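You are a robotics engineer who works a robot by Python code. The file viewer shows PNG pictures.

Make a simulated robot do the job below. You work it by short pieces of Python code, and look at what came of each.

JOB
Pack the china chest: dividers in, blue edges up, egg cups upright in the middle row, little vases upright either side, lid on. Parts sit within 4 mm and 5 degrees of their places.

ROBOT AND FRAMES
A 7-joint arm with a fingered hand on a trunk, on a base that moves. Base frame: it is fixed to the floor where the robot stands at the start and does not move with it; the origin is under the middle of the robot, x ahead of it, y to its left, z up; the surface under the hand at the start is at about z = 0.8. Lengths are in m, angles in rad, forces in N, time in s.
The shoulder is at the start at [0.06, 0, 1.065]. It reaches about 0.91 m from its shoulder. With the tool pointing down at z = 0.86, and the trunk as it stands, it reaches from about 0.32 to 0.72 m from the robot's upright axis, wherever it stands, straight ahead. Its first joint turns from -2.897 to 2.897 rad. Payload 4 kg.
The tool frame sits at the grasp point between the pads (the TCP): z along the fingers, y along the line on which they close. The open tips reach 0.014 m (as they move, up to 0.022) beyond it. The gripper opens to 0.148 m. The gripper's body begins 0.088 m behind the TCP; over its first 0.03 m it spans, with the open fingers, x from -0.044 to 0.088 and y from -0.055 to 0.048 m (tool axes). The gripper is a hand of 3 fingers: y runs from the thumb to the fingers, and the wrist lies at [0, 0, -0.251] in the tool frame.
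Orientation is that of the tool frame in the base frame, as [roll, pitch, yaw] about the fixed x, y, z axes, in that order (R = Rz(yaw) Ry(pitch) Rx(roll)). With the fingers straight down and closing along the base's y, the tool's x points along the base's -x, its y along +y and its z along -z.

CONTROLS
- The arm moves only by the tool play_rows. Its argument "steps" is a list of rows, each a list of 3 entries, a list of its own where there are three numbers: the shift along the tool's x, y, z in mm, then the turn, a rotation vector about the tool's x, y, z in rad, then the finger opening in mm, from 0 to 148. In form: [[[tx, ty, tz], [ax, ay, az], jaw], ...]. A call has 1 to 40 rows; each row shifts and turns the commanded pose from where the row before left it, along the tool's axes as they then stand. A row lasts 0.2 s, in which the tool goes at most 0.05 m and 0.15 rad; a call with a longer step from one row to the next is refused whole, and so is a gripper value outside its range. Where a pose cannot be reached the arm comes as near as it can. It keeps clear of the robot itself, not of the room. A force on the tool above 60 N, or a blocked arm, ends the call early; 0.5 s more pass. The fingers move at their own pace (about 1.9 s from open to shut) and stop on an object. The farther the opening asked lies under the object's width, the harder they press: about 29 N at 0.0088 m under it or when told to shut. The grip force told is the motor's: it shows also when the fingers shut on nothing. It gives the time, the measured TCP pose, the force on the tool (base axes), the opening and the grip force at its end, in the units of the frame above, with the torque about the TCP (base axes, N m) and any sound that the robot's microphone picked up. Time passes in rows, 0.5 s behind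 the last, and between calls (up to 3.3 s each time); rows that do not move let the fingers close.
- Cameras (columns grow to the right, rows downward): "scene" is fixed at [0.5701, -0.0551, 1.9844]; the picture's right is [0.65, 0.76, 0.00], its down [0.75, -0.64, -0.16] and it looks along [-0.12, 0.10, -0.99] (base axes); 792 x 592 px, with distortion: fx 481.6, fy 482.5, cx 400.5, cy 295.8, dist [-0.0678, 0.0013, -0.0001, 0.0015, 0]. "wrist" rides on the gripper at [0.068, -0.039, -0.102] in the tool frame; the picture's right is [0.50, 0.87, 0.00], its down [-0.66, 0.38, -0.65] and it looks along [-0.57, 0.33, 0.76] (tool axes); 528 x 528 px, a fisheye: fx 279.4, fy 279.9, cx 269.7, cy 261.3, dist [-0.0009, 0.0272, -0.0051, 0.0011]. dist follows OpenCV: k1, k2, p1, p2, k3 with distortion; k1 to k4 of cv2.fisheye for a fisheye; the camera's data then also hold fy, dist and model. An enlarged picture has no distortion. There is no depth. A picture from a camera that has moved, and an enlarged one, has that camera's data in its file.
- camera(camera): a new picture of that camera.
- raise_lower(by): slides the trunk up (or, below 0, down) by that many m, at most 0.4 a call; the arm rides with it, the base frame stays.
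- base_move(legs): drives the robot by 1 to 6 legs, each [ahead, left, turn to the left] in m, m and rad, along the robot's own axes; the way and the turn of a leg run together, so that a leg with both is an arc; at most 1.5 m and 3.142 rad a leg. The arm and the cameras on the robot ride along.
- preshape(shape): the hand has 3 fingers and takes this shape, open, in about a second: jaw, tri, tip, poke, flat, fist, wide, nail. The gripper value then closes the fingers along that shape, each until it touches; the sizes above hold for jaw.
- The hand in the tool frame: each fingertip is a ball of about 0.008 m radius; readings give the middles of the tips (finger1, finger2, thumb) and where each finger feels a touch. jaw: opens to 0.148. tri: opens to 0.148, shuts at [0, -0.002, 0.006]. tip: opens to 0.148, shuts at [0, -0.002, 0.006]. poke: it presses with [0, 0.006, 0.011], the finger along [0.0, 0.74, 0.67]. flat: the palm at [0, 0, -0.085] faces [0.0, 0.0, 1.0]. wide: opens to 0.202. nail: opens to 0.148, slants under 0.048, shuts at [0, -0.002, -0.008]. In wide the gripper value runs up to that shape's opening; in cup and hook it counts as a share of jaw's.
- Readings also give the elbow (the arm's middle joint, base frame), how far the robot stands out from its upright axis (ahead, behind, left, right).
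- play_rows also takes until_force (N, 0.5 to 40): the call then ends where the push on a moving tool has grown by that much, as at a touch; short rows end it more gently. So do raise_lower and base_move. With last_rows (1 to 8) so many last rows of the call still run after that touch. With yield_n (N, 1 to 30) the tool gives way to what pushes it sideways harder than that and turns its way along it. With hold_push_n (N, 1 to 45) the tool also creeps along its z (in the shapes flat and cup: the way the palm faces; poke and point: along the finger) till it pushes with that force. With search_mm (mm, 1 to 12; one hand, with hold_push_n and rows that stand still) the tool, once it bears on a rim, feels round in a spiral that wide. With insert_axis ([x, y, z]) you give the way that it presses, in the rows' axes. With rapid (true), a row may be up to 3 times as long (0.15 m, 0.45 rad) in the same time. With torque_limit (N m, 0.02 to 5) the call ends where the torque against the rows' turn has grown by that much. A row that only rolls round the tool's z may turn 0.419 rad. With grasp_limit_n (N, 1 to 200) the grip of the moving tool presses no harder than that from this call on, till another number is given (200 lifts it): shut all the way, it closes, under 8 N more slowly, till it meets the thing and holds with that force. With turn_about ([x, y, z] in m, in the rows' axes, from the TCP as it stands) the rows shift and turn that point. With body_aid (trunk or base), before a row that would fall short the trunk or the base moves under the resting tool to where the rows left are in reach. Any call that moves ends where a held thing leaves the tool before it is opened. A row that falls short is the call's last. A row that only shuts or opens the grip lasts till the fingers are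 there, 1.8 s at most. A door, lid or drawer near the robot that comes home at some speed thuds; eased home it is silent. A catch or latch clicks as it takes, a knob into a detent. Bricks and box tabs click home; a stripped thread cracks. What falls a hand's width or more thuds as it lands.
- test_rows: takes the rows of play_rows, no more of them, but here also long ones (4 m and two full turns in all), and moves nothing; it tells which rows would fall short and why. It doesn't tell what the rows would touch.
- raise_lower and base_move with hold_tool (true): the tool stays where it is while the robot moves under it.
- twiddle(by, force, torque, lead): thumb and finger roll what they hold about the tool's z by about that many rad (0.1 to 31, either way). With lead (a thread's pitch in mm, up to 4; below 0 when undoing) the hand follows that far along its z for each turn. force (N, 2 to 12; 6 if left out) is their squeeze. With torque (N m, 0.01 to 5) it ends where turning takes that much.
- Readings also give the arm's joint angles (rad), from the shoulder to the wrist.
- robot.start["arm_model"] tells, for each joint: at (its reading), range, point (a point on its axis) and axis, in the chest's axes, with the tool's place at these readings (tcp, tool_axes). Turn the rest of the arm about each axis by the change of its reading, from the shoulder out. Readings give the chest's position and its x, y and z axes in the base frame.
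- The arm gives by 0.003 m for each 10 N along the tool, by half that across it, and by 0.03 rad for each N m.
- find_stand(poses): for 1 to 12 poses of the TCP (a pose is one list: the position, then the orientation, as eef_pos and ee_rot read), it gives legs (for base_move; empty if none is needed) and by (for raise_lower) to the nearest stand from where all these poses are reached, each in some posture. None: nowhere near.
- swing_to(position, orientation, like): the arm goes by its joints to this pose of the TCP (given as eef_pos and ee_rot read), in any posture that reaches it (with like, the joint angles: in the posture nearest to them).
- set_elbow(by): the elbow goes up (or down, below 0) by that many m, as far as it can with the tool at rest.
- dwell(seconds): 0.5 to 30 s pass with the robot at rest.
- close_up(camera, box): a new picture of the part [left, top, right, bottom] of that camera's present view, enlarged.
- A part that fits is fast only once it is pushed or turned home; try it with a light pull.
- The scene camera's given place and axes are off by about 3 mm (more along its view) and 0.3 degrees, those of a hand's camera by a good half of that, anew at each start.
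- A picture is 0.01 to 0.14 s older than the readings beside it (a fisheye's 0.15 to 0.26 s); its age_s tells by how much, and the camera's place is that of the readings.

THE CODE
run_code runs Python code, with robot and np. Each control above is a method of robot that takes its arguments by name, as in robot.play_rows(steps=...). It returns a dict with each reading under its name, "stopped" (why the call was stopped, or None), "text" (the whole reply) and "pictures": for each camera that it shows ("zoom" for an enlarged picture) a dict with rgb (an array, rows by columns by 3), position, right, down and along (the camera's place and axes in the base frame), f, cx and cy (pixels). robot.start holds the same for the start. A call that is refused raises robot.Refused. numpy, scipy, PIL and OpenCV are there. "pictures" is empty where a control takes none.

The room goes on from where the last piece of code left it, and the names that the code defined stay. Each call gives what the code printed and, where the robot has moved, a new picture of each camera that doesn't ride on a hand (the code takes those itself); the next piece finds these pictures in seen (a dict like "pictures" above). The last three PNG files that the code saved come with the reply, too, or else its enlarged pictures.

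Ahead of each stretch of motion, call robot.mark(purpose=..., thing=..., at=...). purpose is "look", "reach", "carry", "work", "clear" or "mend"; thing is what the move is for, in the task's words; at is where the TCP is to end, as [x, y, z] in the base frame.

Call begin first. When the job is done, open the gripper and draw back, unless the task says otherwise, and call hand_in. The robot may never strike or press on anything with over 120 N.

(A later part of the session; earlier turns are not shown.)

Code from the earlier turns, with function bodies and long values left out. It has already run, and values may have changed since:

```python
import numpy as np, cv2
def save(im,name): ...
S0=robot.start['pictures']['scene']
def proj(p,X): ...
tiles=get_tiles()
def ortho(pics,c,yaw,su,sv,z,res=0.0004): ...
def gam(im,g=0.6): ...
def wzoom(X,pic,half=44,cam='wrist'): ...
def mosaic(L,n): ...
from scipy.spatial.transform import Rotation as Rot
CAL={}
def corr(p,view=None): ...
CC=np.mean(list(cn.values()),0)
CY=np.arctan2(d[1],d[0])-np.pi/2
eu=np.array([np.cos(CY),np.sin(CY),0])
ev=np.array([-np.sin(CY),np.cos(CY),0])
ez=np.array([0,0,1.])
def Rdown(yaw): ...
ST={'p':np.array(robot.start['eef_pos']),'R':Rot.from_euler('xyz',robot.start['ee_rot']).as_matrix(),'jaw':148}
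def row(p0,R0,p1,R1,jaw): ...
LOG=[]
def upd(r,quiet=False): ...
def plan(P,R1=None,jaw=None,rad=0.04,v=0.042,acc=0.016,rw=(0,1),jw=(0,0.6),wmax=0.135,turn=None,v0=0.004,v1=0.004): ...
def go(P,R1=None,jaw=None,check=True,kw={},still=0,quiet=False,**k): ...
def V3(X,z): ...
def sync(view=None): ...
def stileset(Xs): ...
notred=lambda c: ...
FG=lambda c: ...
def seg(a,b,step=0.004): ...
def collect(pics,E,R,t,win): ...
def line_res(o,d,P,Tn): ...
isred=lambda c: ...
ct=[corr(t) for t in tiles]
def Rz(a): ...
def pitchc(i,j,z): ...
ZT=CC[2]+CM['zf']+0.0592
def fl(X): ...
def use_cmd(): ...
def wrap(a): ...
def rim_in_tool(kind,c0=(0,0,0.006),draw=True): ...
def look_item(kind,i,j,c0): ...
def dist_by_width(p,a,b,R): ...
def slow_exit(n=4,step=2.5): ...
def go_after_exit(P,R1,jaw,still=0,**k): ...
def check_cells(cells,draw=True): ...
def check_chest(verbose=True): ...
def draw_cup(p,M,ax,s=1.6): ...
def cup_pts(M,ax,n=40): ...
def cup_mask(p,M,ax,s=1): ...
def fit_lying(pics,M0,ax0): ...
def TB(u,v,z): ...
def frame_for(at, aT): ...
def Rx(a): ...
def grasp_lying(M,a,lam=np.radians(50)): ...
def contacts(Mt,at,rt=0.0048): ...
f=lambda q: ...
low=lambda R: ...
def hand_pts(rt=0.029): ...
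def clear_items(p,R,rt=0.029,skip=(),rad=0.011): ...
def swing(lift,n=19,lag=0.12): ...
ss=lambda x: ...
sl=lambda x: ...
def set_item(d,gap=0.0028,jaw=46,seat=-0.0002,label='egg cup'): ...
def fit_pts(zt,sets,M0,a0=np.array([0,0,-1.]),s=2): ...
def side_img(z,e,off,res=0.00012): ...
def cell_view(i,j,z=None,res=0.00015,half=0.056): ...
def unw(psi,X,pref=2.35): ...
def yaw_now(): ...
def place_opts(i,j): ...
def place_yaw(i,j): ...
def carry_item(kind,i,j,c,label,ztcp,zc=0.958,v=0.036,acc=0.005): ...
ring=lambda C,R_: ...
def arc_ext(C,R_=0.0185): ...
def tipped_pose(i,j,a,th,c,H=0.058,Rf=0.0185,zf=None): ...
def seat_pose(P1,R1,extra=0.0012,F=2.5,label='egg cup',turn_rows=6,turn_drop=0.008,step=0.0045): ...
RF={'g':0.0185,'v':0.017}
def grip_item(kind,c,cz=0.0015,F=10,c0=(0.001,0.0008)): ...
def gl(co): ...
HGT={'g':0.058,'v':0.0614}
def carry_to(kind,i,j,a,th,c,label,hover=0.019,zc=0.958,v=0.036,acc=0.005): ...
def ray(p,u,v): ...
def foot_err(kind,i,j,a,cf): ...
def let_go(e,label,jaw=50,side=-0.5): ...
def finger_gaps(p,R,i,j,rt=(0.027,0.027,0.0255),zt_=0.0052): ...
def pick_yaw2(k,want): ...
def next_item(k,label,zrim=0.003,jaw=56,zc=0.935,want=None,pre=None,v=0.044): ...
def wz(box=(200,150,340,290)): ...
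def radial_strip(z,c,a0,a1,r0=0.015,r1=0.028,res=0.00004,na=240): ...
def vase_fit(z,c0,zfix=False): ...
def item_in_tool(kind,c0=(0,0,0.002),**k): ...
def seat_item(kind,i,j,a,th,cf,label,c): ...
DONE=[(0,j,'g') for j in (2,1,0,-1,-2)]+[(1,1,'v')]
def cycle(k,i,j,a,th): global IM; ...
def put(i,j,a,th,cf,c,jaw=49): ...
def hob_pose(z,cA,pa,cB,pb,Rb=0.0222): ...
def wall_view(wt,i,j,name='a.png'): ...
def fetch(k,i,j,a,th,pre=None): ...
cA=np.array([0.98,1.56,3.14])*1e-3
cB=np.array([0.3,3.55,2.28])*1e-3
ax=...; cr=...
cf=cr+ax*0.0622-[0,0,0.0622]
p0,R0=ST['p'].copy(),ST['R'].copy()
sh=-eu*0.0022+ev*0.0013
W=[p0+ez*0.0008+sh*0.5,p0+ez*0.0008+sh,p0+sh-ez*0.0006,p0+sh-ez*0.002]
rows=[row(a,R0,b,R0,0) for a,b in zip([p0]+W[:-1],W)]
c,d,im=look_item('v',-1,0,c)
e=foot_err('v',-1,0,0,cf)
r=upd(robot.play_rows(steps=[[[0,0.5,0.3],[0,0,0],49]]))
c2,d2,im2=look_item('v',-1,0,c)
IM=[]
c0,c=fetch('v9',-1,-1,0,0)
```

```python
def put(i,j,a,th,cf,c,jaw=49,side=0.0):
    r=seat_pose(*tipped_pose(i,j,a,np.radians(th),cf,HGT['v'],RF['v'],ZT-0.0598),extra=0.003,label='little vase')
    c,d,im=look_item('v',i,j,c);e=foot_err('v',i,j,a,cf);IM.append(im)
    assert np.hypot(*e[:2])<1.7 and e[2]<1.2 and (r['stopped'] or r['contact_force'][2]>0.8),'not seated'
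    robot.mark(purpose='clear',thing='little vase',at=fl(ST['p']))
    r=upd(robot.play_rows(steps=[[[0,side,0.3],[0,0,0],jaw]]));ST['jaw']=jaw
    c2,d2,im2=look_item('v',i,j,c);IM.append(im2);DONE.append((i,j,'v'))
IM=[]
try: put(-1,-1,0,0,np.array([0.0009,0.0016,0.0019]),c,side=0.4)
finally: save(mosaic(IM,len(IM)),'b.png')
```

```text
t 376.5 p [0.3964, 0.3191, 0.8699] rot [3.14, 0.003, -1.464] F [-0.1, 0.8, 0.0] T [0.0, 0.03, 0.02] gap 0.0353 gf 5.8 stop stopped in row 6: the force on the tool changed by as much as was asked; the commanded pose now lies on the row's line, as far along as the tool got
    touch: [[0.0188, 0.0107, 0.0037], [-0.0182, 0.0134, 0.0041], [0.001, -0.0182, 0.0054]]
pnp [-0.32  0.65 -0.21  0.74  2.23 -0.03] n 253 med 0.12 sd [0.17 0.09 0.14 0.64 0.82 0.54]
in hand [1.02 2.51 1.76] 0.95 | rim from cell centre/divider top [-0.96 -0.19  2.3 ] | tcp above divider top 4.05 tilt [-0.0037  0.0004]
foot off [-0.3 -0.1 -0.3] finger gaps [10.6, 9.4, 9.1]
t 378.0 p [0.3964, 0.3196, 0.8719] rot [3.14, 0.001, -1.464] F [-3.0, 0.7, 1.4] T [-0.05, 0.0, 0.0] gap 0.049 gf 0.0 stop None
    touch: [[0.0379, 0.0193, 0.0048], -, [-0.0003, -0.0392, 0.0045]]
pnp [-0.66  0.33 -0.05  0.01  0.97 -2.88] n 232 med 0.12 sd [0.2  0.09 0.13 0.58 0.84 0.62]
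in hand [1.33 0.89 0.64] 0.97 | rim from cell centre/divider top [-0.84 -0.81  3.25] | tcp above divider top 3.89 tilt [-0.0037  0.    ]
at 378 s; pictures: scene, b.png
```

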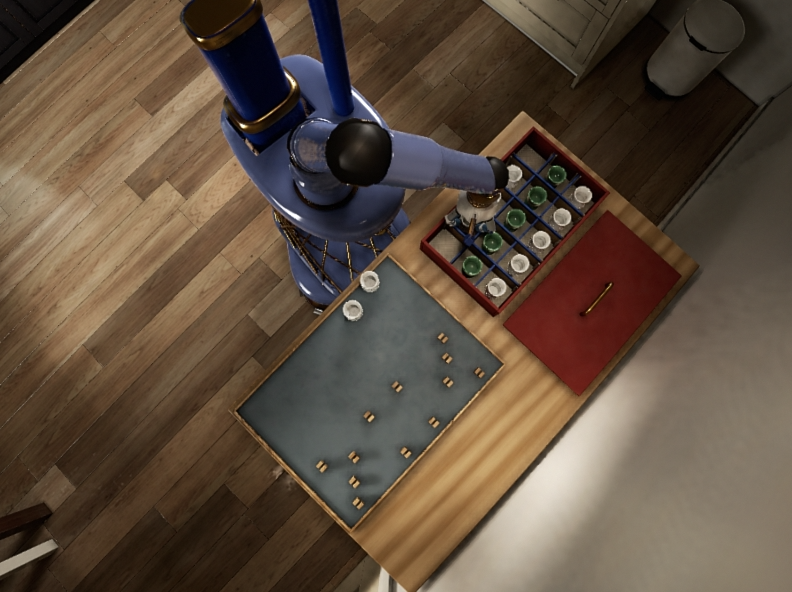

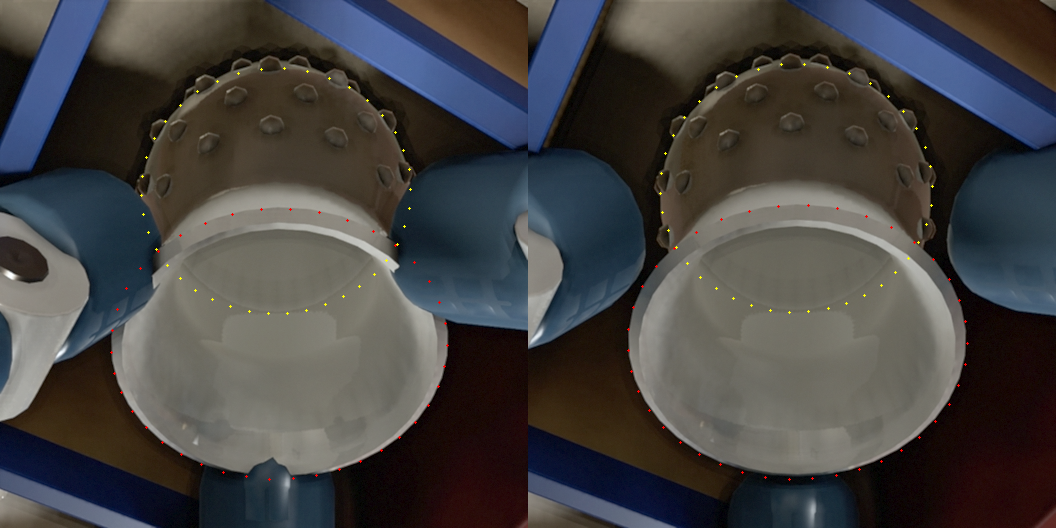

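```python
IM=[]
c0,c=fetch('v2',-1,-2,225,1.5);save(mosaic(IM,len(IM)),'b.png');wall_view(ST['wt'],-1,-2)
```

```text
v2 thumb 295 clearance 28.2 turn -1.13
t 382.8 p [0.3835, -0.039, 0.8727] rot [3.137, 0.002, -2.599] F [0.3, -1.0, -0.1] T [0.01, 0.0, 0.01] gap 0.0546 gf 0.1 stop None
open [0.28 1.64 3.11] 0.87
(-1, -1) v off mm [-0.81 -0.46] (np.float64(1.0), np.float64(0.62))
chest shift u,v mm, yaw mrad [ 0.03 -0.14 -0.19] 121
t 384.5 p [0.3828, -0.0372, 0.8726] rot [3.137, 0.0, -2.599] F [-0.4, -0.4, -0.4] T [-0.01, -0.03, -0.01] gap 0.0377 gf 3.9 stop None
    touch: [[0.0184, 0.0099, 0.004], [-0.0191, 0.0099, 0.004], [0.0003, -0.0197, 0.0038]]
gripped [-0.13  0.65  2.53] 0.89
thumb 225 turn -1.22
t 388.8 p [0.4014, 0.2377, 0.8889] rot [3.118, 0.002, 2.458] F [0.3, 0.2, -1.2] T [-0.04, -0.01, -0.01] gap 0.0365 gf 4.6 stop None
    touch: [[0.0175, 0.0081, 0.0047], [-0.0197, 0.0085, 0.0043], [0.0004, -0.0201, 0.0058]]
pnp [-0.7  -0.65  0.49  0.9  -0.07 -0.23] n 193 med 0.13 sd [0.28 0.21 0.23 0.78 1.03 0.93]
in hand [-0.36 -0.18  1.58] 0.94 | rim from cell centre/divider top [-3.31 -2.84 21.55] | tcp above divider top 23.13 tilt [-0.024   0.0013]
at 389 s; pictures: scene, b.png, a.png
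```

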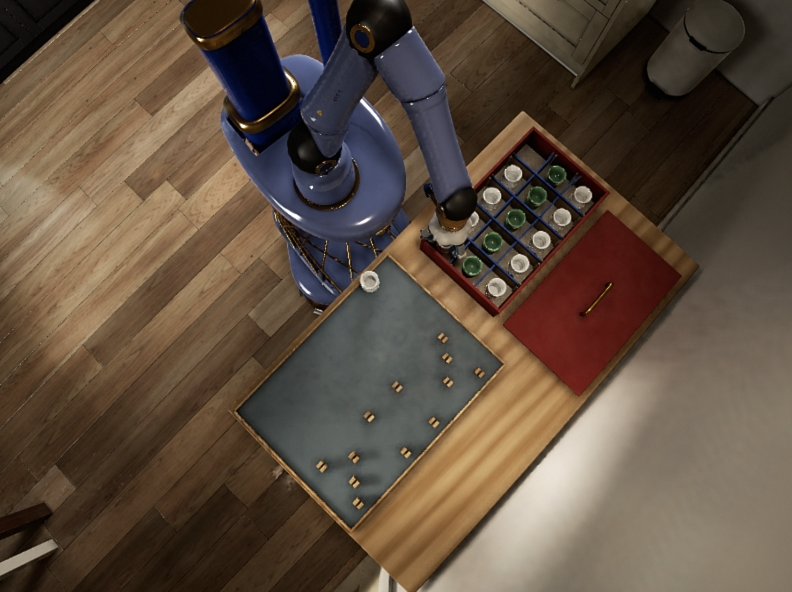

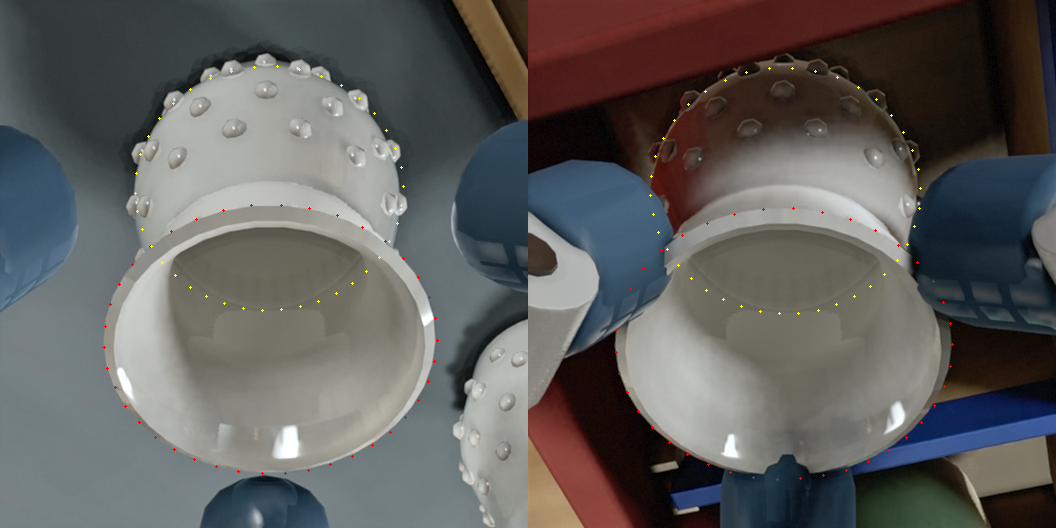

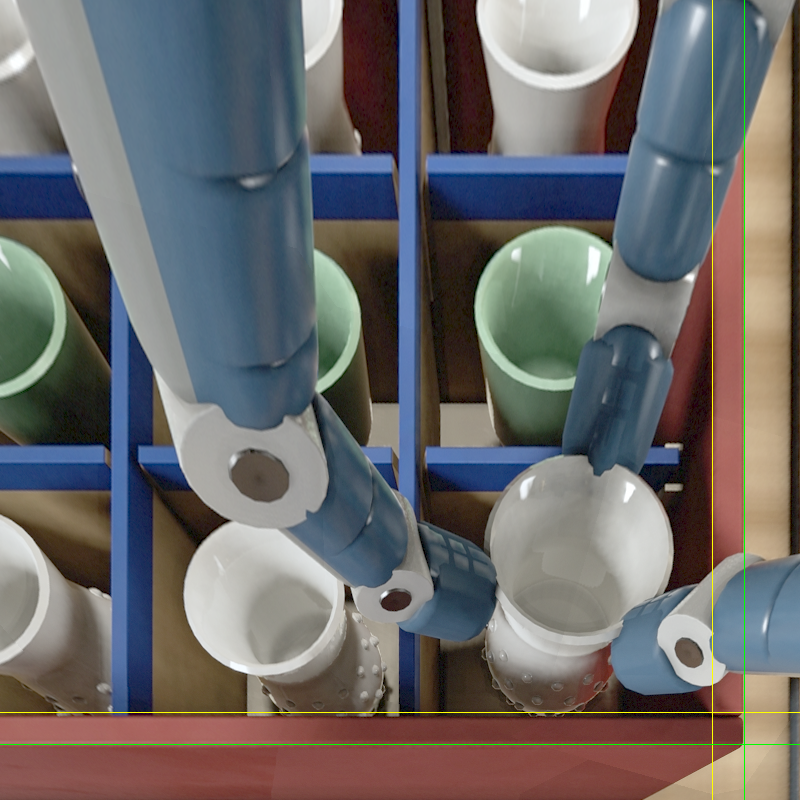

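```python
IM=[]
try: put(-1,-2,225,1.5,np.array([0.0003,-0.0003,0.0016]),c,side=-0.2)
finally: save(mosaic(IM,len(IM)),'b.png')
```

```text
t 390.6 p [0.4045, 0.2401, 0.8708] rot [3.118, 0.002, 2.458] F [0.3, 0.7, -1.6] T [0.0, -0.05, -0.02] gap 0.0374 gf 4.9 stop stopped in row 6: the force on the tool changed by as much as was asked; the commanded pose now lies on the row's line, as far along as the tool got
    touch: [[0.0189, 0.0098, 0.0035], [-0.0193, 0.0098, 0.0042], [-0.0002, -0.0204, 0.0044]]
pnp [-1.9  -0.58  0.26  0.38 -1.07 -1.88] n 183 med 0.13 sd [0.27 0.23 0.2  0.74 1.04 1.11]
in hand [ 1.   -0.41  0.5 ] 0.93 | rim from cell centre/divider top [-2.23 -0.31  3.78] | tcp above divider top 4.29 tilt [-0.0249  0.0021]
foot off [-0.5  0.3 -0.1] finger gaps [8.4, 8.9, 11.9]
t 392.1 p [0.4047, 0.2392, 0.8714] rot [3.115, 0.002, 2.459] F [-2.3, -0.7, 1.6] T [0.01, 0.0, -0.02] gap 0.0473 gf 0.1 stop None
    touch: [[0.0348, 0.0215, 0.0055], [-0.0343, 0.0226, 0.0057], -]
pnp [-1.96 -0.12 -1.01 -2.23 -1.32 -1.83] n 180 med 0.13 sd [0.3  0.24 0.18 0.74 1.08 1.13]
in hand [0.18 0.66 1.6 ] 0.94 | rim from cell centre/divider top [-1.97 -0.29  3.49] | tcp above divider top 5.07 tilt [-0.026   0.0035]
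at 392 s; pictures: scene, b.png
```

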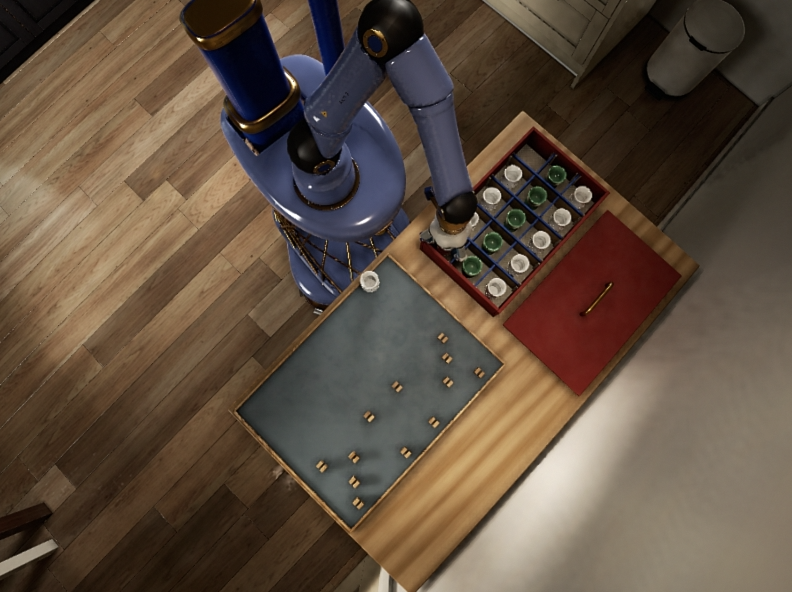

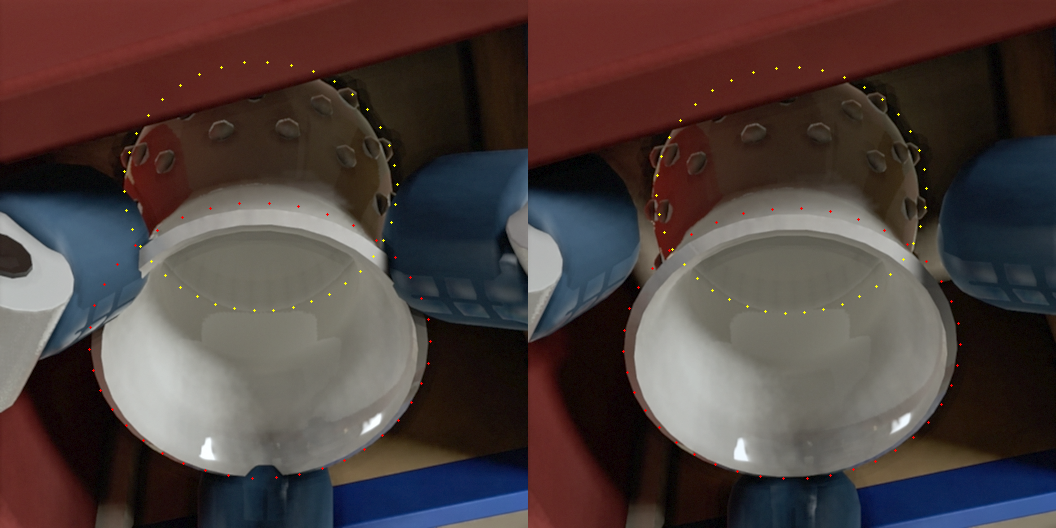

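```python
IM=[]
c0,c=fetch('v1',-1,2,135,1.5);save(mosaic(IM,len(IM)),'b.png');wall_view(ST['wt'],-1,2)
```

```text
v1 thumb 180 clearance 50.0 turn -0.79
t 396.1 p [0.3543, 0.0373, 0.873] rot [-3.141, 0.003, 1.676] F [0.3, 0.9, 0.4] T [-0.02, -0.02, 0.01] gap 0.0544 gf 0.0 stop None
open [0.81 0.78 2.64] 0.91
(-1, -2) v off mm [ 1.51 -0.75] (np.float64(1.0), np.float64(0.24))
chest shift u,v mm, yaw mrad [ 0.03 -0.14 -0.23] 120
t 397.7 p [0.3543, 0.0372, 0.873] rot [-3.141, 0.003, 1.676] F [-0.6, -0.6, -0.4] T [-0.03, 0.03, 0.01] gap 0.0364 gf 6.1 stop None
    touch: [[0.0178, 0.0101, 0.0042], [-0.0183, 0.0123, 0.0042], [0.0012, -0.0205, 0.0034]]
gripped [1.27 0.56 2.08] 0.9
thumb 135 turn -0.79
t 403.0 p [0.3673, 0.5577, 0.8897] rot [3.115, -0.004, 0.895] F [0.4, 0.4, -1.0] T [-0.02, 0.04, 0.01] gap 0.0351 gf 6.0 stop None
    touch: [[0.0176, 0.0097, 0.0048], [-0.0164, 0.0121, 0.004], [0.0008, -0.0192, 0.0044]]
pnp [-2.21  1.81  0.55  1.82 -1.57 -1.29] n 183 med 0.13 sd [0.2  0.18 0.18 0.5  0.77 0.65]
in hand [2.21 0.79 0.02] 0.98 | rim from cell centre/divider top [-2.41  1.83 22.89] | tcp above divider top 22.88 tilt [-0.0267 -0.0034]
at 403 s; pictures: scene, b.png, a.png
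```

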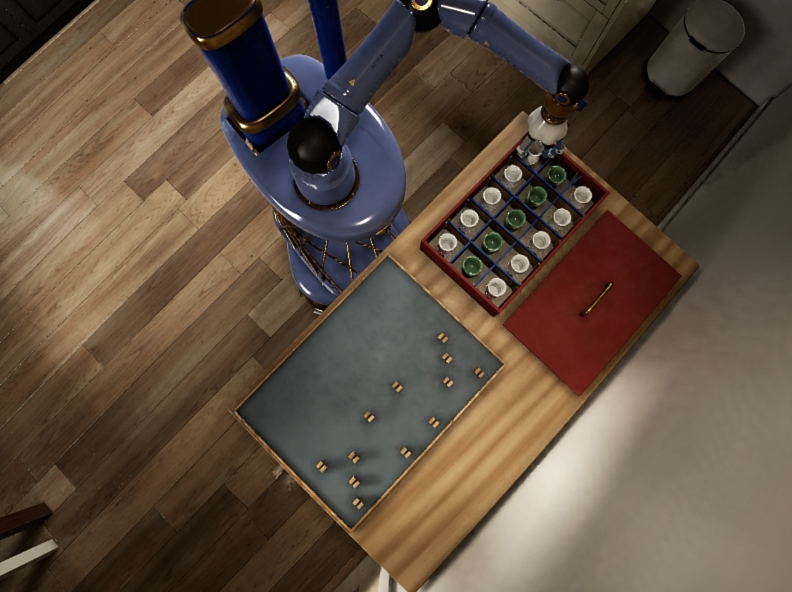

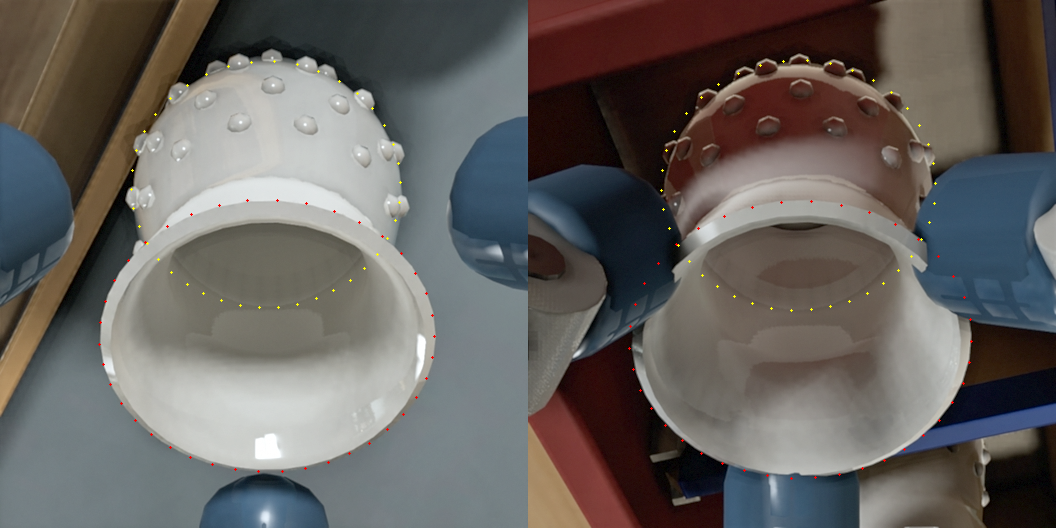

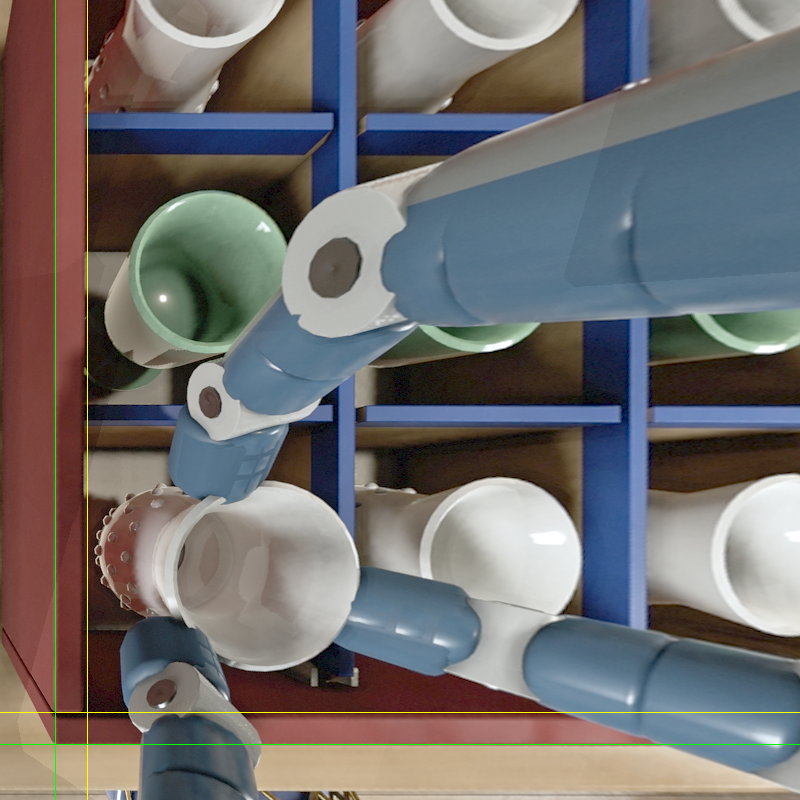

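```python
IM=[]
try: put(-1,2,135,1.5,np.array([0.0007,0.0005,0.0010]),c,side=-0.2)
finally: save(mosaic(IM,len(IM)),'b.png')
print(LOG[-1]['text'])
```

```text
t 405.1 p [0.3688, 0.56, 0.8695] rot [3.115, -0.004, 0.895] F [0.1, -0.4, 0.3] T [0.01, -0.01, -0.01] gap 0.0364 gf 6.1 stop stopped in row 7: the force on the tool changed by as much as was asked; the commanded pose now lies on the row's line, as far along as the tool got
    touch: [[0.019, 0.0102, 0.0047], [-0.0172, 0.0121, 0.0045], [0.0015, -0.0189, 0.0044]]
pnp [-1.94  1.57  0.16 -1.08 -0.68 -1.61] n 178 med 0.13 sd [0.19 0.19 0.16 0.54 0.67 0.76]
in hand [ 2.24  1.24 -0.31] 0.91 | rim from cell centre/divider top [0.83 2.14 4.  ] | tcp above divider top 3.66 tilt [-0.0264 -0.0038]
foot off [ 0.6  0.5 -0.2] finger gaps [8.8, 8.5, 11.3]
t 406.6 p [0.3686, 0.5605, 0.8711] rot [3.115, -0.004, 0.895] F [-1.4, 1.3, 3.2] T [-0.02, 0.02, 0.0] gap 0.0508 gf 0.0 stop None
    touch: [[0.035, 0.0213, 0.0063], [-0.0352, 0.0224, 0.0054], [-0.0035, -0.0462, -0.0101]]
pnp [-3.78  2.41  2.29  3.7   0.77 -1.02] n 155 med 0.13 sd [0.27 0.22 0.32 0.8  0.76 0.8 ]
in hand [1.99 3.24 1.4 ] 0.89 | rim from cell centre/divider top [0.04 4.24 5.14] | tcp above divider top 6.45 tilt [-0.0233 -0.007 ]
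time_s: 406.6
eef_pos: [0.3686, 0.5605, 0.8711]
ee_rot: [3.115, -0.004, 0.895]
contact_force: [-1.4, 1.3, 3.2]
wrist_torque: [-0.02, 0.02, 0.0]
finger_gap: 0.0508
gripper_force: 0.0
shape: jaw
fingertips: [[0.0263, 0.0145, 0.005], [-0.0267, 0.0145, 0.0042], [0.0002, -0.0311, 0.0057]]
touch: [[0.035, 0.0213, 0.0063], [-0.0352, 0.0224, 0.0054], [-0.0035, -0.0462, -0.0101]]
joint angles: [1.367, -1.171, 1.848, 1.553, 1.131, 1.306, 1.012]
elbow: [0.078, 0.4307, 1.1868]
joints allow a turn about the tool's z of: [1.92, -4.363]
trunk travel left (down, up): [-0.5, 0.09]
robot x, y, heading: [0.046, 0.1114, -0.003]
stands out: [0.394, 0.334, 0.556, 0.318]
chest position: [0.0436, 0.1144, 1.0636]
chest axes: [[1.0, 0.0003, 0.0002], [-0.0003, 1.0, -0.0002], [-0.0002, 0.0002, 1.0]]
at 407 s; pictures: scene, b.png
```

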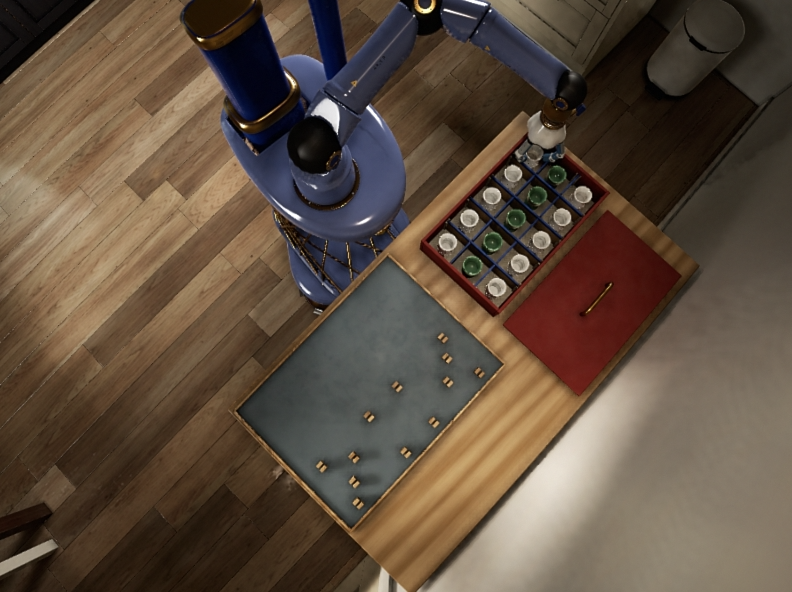

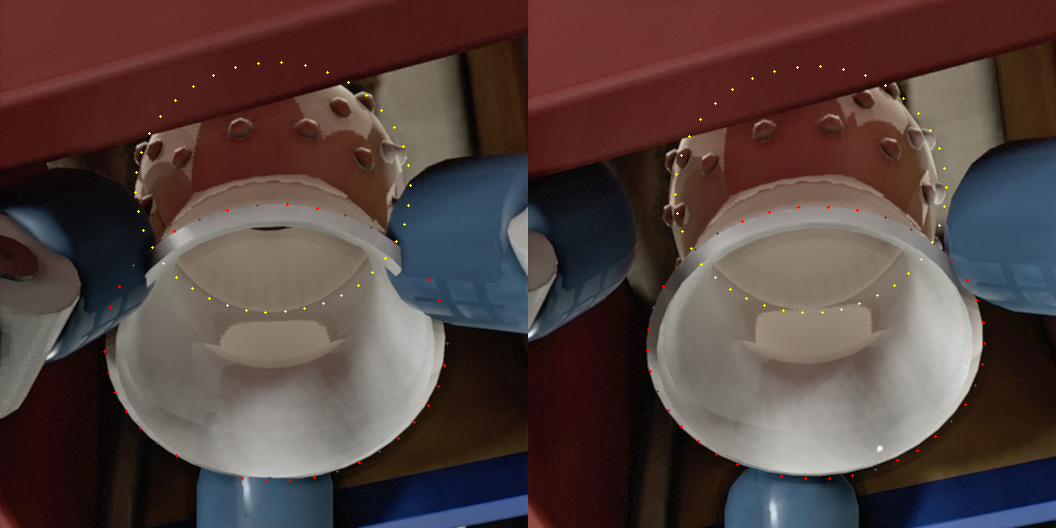

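```python
Lc0=np.array([0.745,0.435,0.815])
sl_=stileset([Lc0+eu*a+ev*b for a in (-0.07,0.07) for b in (-0.15,0,0.15)]+[Lc0,Lc0+eu*0.12+ev*0.2,Lc0+eu*0.12-ev*0.2,Lc0-eu*0.12+ev*0.2,Lc0-eu*0.12-ev*0.2])
im=gam(ortho(sl_,Lc0[:2],CY,0.34,0.50,0.812,0.0004),0.6);save(im,'a.png')
hz=corr(wzoom(Lc0+[0,0,0.03],corr(S0),66,'scene'));save(gam(hz['rgb']),'b.png')
sz=corr(wzoom(pitchc(-1,2,ZT),corr(S0),66,'scene'));save(gam(sz['rgb']),'c.png')
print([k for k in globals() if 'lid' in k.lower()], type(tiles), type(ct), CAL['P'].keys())
```

```text
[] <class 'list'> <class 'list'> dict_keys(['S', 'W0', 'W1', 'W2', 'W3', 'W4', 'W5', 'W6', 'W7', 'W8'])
at 407 s; pictures: a.png, b.png, c.png
```

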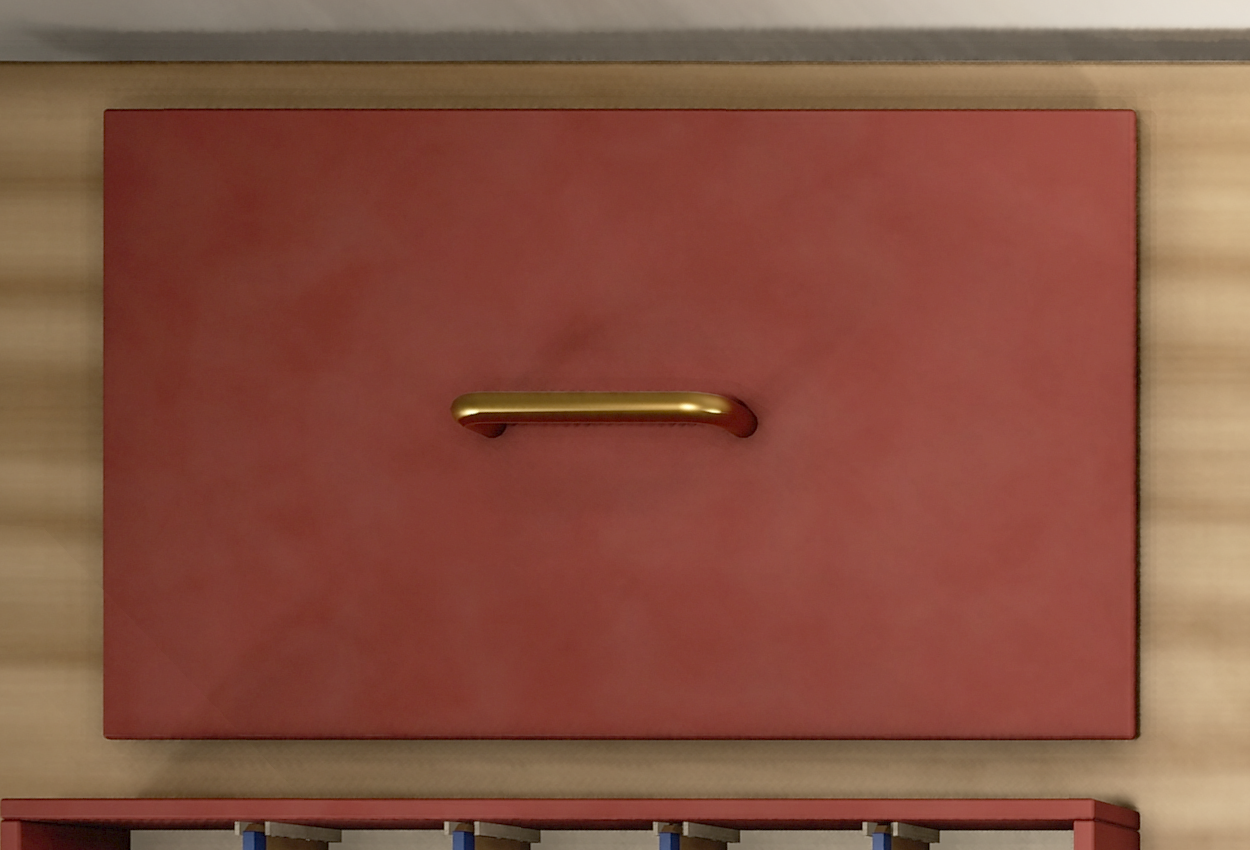

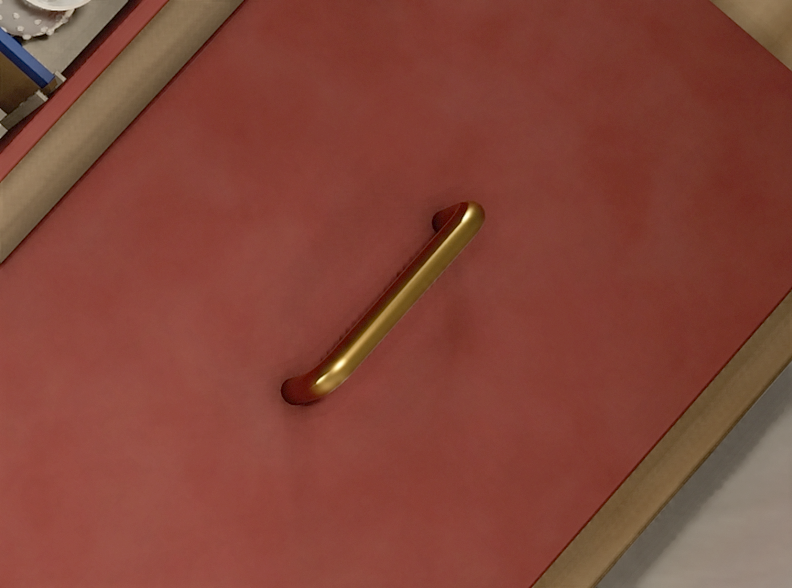

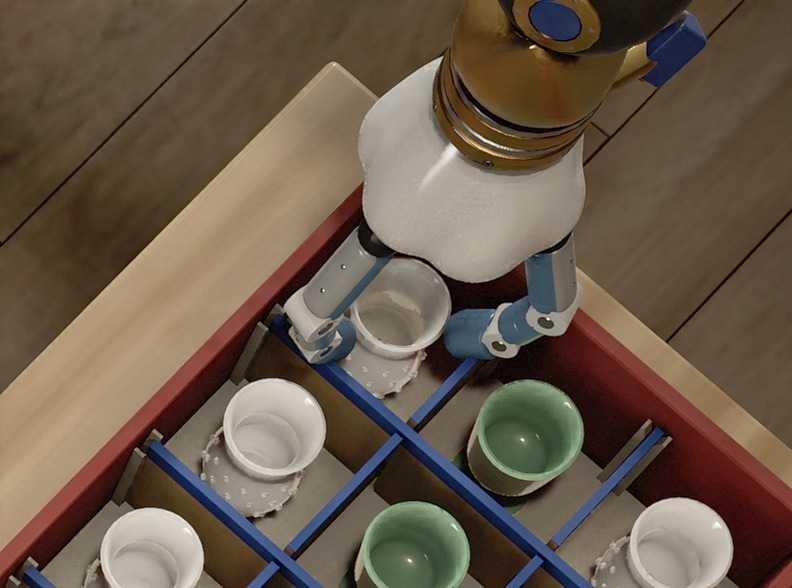

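```python
check_cells([(-1,2,'v')])
def lid_edges(cam,hu=0.1258,hv=0.2062,th=0.006):
    E=[]
    for s in (-1,1):
        near=s*cam[0]>hu;E.append((*seg([s*hu,-0.19,-th if near else 0],[s*hu,0.19,-th if near else 0],0.0080001),[s,0,0],FG,isred,notred))
        near=s*cam[1]>hv;E.append((*seg([-0.11,s*hv,-th if near else 0],[0.11,s*hv,-th if near else 0],0.0080001),[0,s,0],FG,isred,notred))
    return E
LT=Lc0+eu*0.0006+ev*0.0023;LT[2]=0.812;LR=Rz(CY)
o=sl_[0]['position'];E=lid_edges(LR.T@(o-LT));P,Tn,d,ie,ii=collect(sl_,E,LR,LT,0.003)
res=line_res(o,d,P@LR.T+LT,Tn@LR.T)
for k_ in range(4):
    m=ie==k_;ax_=1 if k_%2==0 else 0
    if m.sum()>3: print(k_,m.sum(),P[m].mean(0).round(4),np.polyfit(P[m][:,ax_],res[m],1)*1e3)
use_cmd();H0=LT+ez*0.033
for lam in (15,20,25,30):
    R1=Rot.from_rotvec(-ev*np.radians(lam)).as_matrix()@Rdown(np.pi/2+CY);g=H0-R1[:,2]*0.003
    W=[(ST['p']+ez*0.08,ST['R']),(g-R1[:,2]*0.05+ez*0.03,R1),(g,R1),(g+ez*0.095,R1),(g+ez*0.095+V3(CC-LT,0),R1),(g+ez*0.075+V3(CC-LT,0),R1)]
    rows=[row(a[0],a[1],b[0],b[1],45) for a,b in zip([(ST['p'],ST['R'])]+W[:-1],W)]
    print(lam,R1[:,2].round(2),robot.test_rows(steps=rows)['text'][:400])
```

```text
(-1, 2) v off mm [1.79 0.12] (np.float64(0.58), np.float64(0.67))
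0 47 [-0.1258  0.     -0.006 ] [-0.39641656  0.14127659]
1 27 [ 0.     -0.2062 -0.006 ] [ 0.32900448 -0.70222208]
2 47 [0.1258 0.     0.    ] [-0.65845458 -0.31659573]
3 27 [0.     0.2062 0.    ] [-0.41558437  0.36148147]
15 [ 0.26  0.03 -0.97] would fall short: row 4 (row 4: the arm is stretched; short by 0.012 m and 0.0 rad; another posture of the arm reaches the last pose; with body_aid the robot looks for a place from which the rows are in reach)
fingertips at the last pose, as now bent (base frame): [[0.478, 0.436, 0.922], [0.484, 0.382, 0.922], [0.437, 0.404, 0.91]]
20 [ 0.34  0.04 -0.94] every row is in reach
fingertips at the last pose, as now bent (base frame): [[0.478, 0.436, 0.923], [0.484, 0.382, 0.923], [0.438, 0.405, 0.907]]
25 [ 0.42  0.04 -0.91] every row is in reach
fingertips at the last pose, as now bent (base frame): [[0.478, 0.436, 0.924], [0.483, 0.382, 0.924], [0.439, 0.405, 0.905]]
30 [ 0.5   0.05 -0.87] every row is in reach
fingertips at the last pose, as now bent (base frame): [[0.477, 0.436, 0.926], [0.483, 0.382, 0.926], [0.44, 0.405, 0.903]]
at 407 s; pictures: scene, cells.png
```

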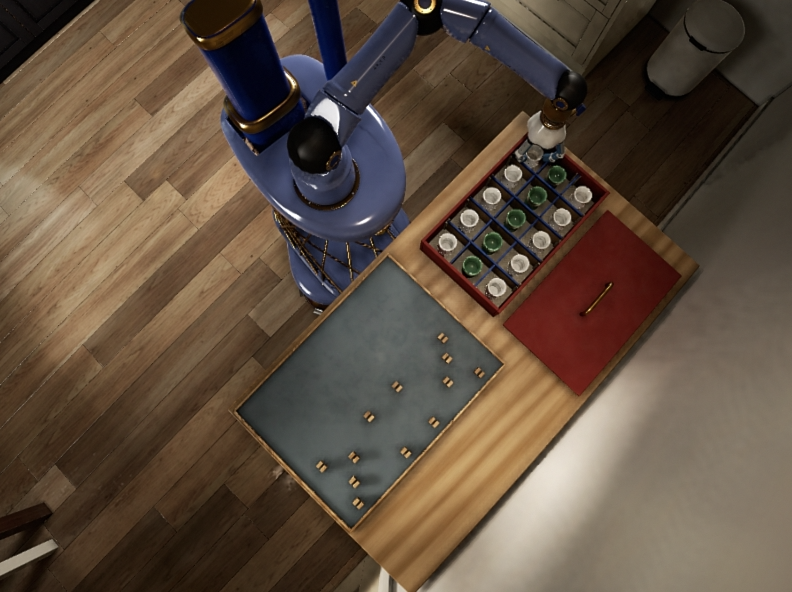

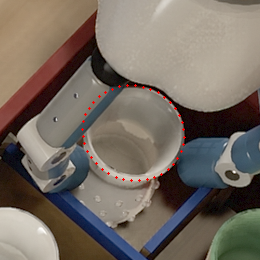

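```python
use_cmd();P1=V3(ST['p']+eu*0.012,0.935)
robot.mark(purpose='clear',thing='little vase',at=fl(P1))
pre=[[[0,0,-dz],[0,0,0],52.5] for dz in (1.3,2.1,2.8,3.4)]
ST['p']=ST['p']+ST['R']@np.sum([r_[0] for r_ in pre],0)/1000;ST['jaw']=52.5
rows,_=plan([V3(ST['p'],0.91),P1],rad=0.015,v=0.03,acc=0.007,v1=0.012)
r=upd(robot.play_rows(steps=pre+rows))
out=check_cells([(i,j,'g' if i==0 else 'v') for i in (1,0,-1) for j in (2,1,0,-1,-2)]);sA,x=check_chest()
save(gam(ortho(sA,CC[:2],CY,0.28,0.44,ZT,0.0004),0.6),'a.png')
```

```text
t 408.8 p [0.3808, 0.5619, 0.9351] rot [3.115, -0.004, 0.895] F [0.0, 0.1, 0.5] T [0.02, 0.04, 0.01] gap 0.0529 gf 0.0 stop None
(1, 2) v off mm [ 0.75 -0.24] (np.float64(1.0), np.float64(0.89))
(1, 1) v off mm [ 0.63 -0.47] (np.float64(1.0), np.float64(0.76))
(1, 0) v off mm [1.33 0.06] (np.float64(1.0), np.float64(0.67))
(1, -1) v off mm [1.63 0.5 ] (np.float64(1.0), np.float64(0.67))
(1, -2) v off mm [ 0.05 -0.54] (np.float64(1.0), np.float64(0.78))
(0, 2) g off mm [-0.14 -2.56] (np.float64(0.88), np.float64(1.0))
(0, 1) g off mm [0.54 1.65] (np.float64(1.0), np.float64(1.0))
(0, 0) g off mm [0.6  1.06] (np.float64(1.0), np.float64(0.98))
(0, -1) g off mm [-0.76 -2.53] (np.float64(1.0), np.float64(0.98))
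(0, -2) g off mm [ 3.02 -1.01] (np.float64(1.0), np.float64(0.98))
(-1, 2) v off mm [1.82 0.12] (np.float64(0.63), np.float64(0.69))
(-1, 1) v off mm [-0.32  0.33] (np.float64(1.0), np.float64(0.78))
(-1, 0) v off mm [0.8  0.25] (np.float64(1.0), np.float64(0.76))
(-1, -1) v off mm [-0.81 -0.46] (np.float64(1.0), np.float64(0.58))
(-1, -2) v off mm [ 1.5  -0.74] (np.float64(1.0), np.float64(0.24))
chest shift u,v mm, yaw mrad [ 0.03 -0.14 -0.21] 114
off along/across/up mm [ 0.52 -0.44  0.  ] roll,pitch,yaw mrad [-0.  -3.2 -0.4]
off along/across/up mm [0.5  0.69 0.01] roll,pitch,yaw mrad [53.5 -4.3 -0.1]
off along/across/up mm [0.45 0.18 0.01] roll,pitch,yaw mrad [-0.9 -0.1 -0.7]
off along/across/up mm [ 0.29 -0.94  0.01] roll,pitch,yaw mrad [-0.8 -0.1 -0.9]
off along/across/up mm [0.05 0.21 0.01] roll,pitch,yaw mrad [-0.5 -0.1 -0.3]
off along/across/up mm [-0.1  -0.93  0.01] roll,pitch,yaw mrad [-0.4 -0.1 -0.5]
at 409 s; pictures: scene, cells.png, a.png
```

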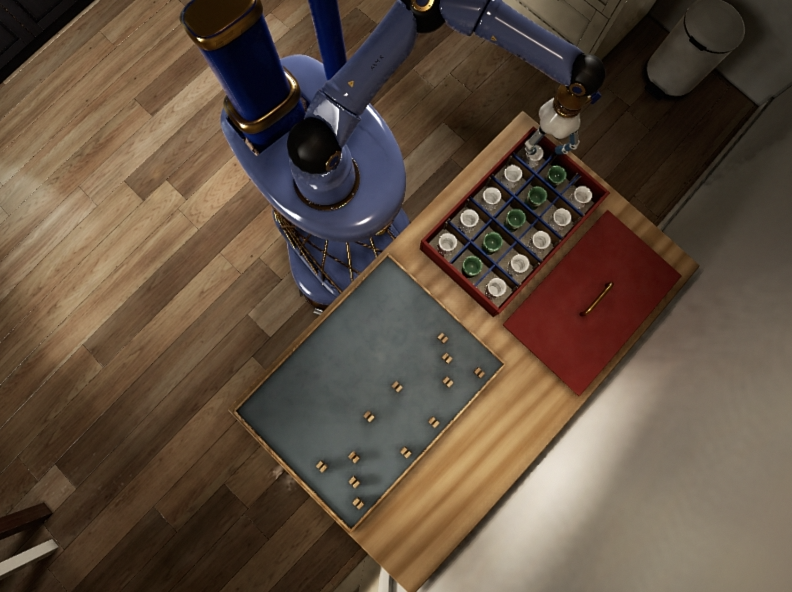

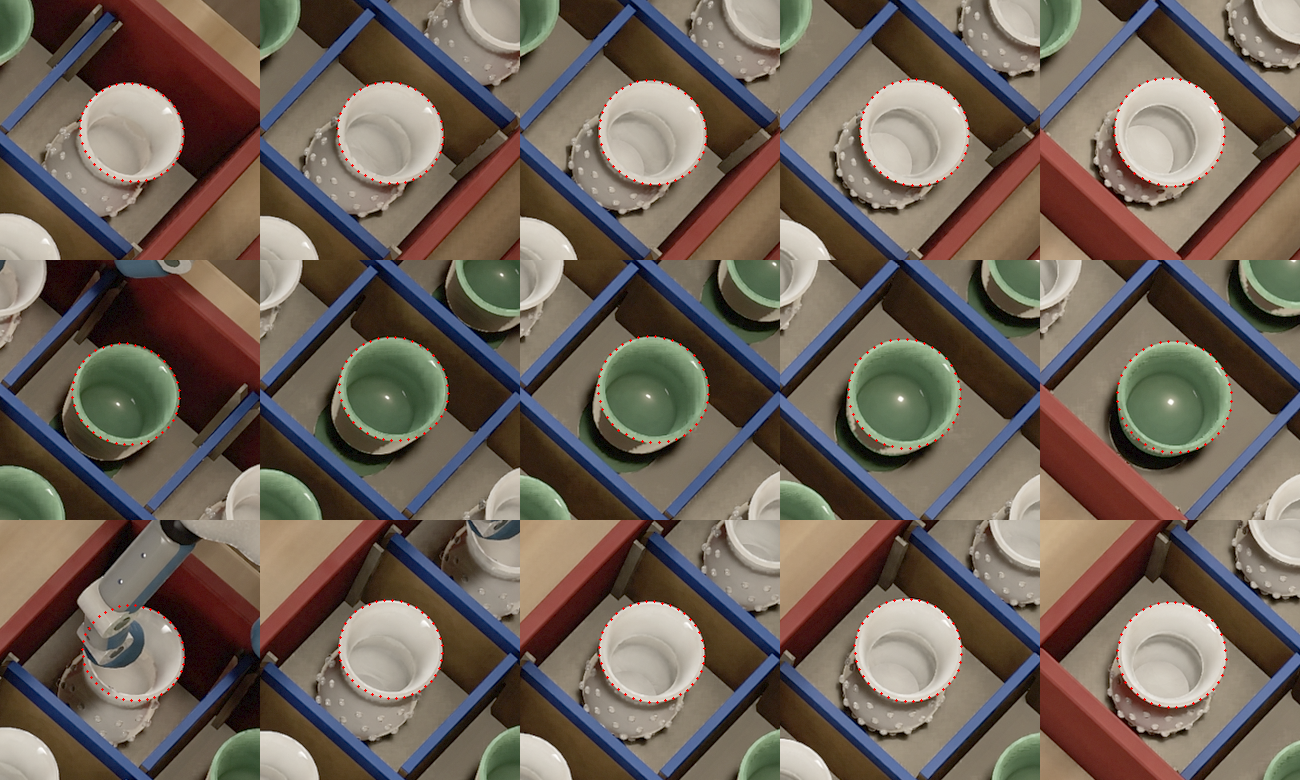

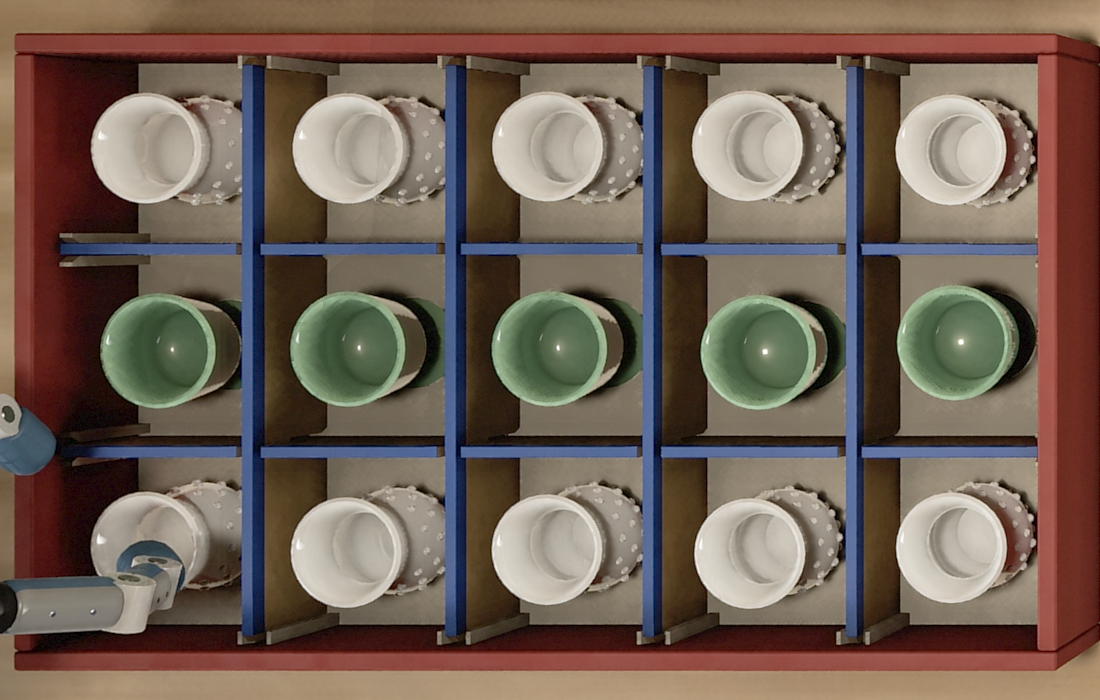

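```python
use_cmd();lam=np.radians(25)
RL=Rot.from_rotvec(-ev*lam).as_matrix()@Rdown(np.pi/2+CY);gL=H0-RL[:,2]*0.003;pre=gL-RL[:,2]*0.035
robot.mark(purpose='reach',thing='lid',at=fl(gL))
r=go([pre-RL[:,2]*0.075,pre],RL,44,rad=[(0.09,0.05)],v=0.04,acc=0.007,rw=(0.03,0.85),still=2)
p=sync();pc=corr(p);save(gam(p['rgb']),'a.png')
hw=corr(wzoom(H0,pc,130));
def draw_handle(z,H,R,s=2,hb=0.033):
    im=cv2.resize(gam(z['rgb']),None,fx=s,fy=s,interpolation=cv2.INTER_CUBIC)
    P=np.vstack([np.linspace([0,-0.05,-hb],[0,-0.05,0],8),np.linspace([0,-0.05,0],[0,0.05,0],21),np.linspace([0,0.05,0],[0,0.05,-hb],8)])
    for u,v in proj(z,H+P@R.T): cv2.circle(im,(int((u+.5)*s),int((v+.5)*s)),2,(0,255,255),-1)
    return im
save(draw_handle(hw,H0,LR),'b.png')
```

```text
t 412.3 p [0.7294, 0.4358, 0.8798] rot [2.707, -0.004, 1.677] F [0.0, 0.6, -0.1] T [-0.01, 0.0, -0.01] gap 0.0427 gf 0.1 stop None
at 412 s; pictures: scene, a.png, b.png
```

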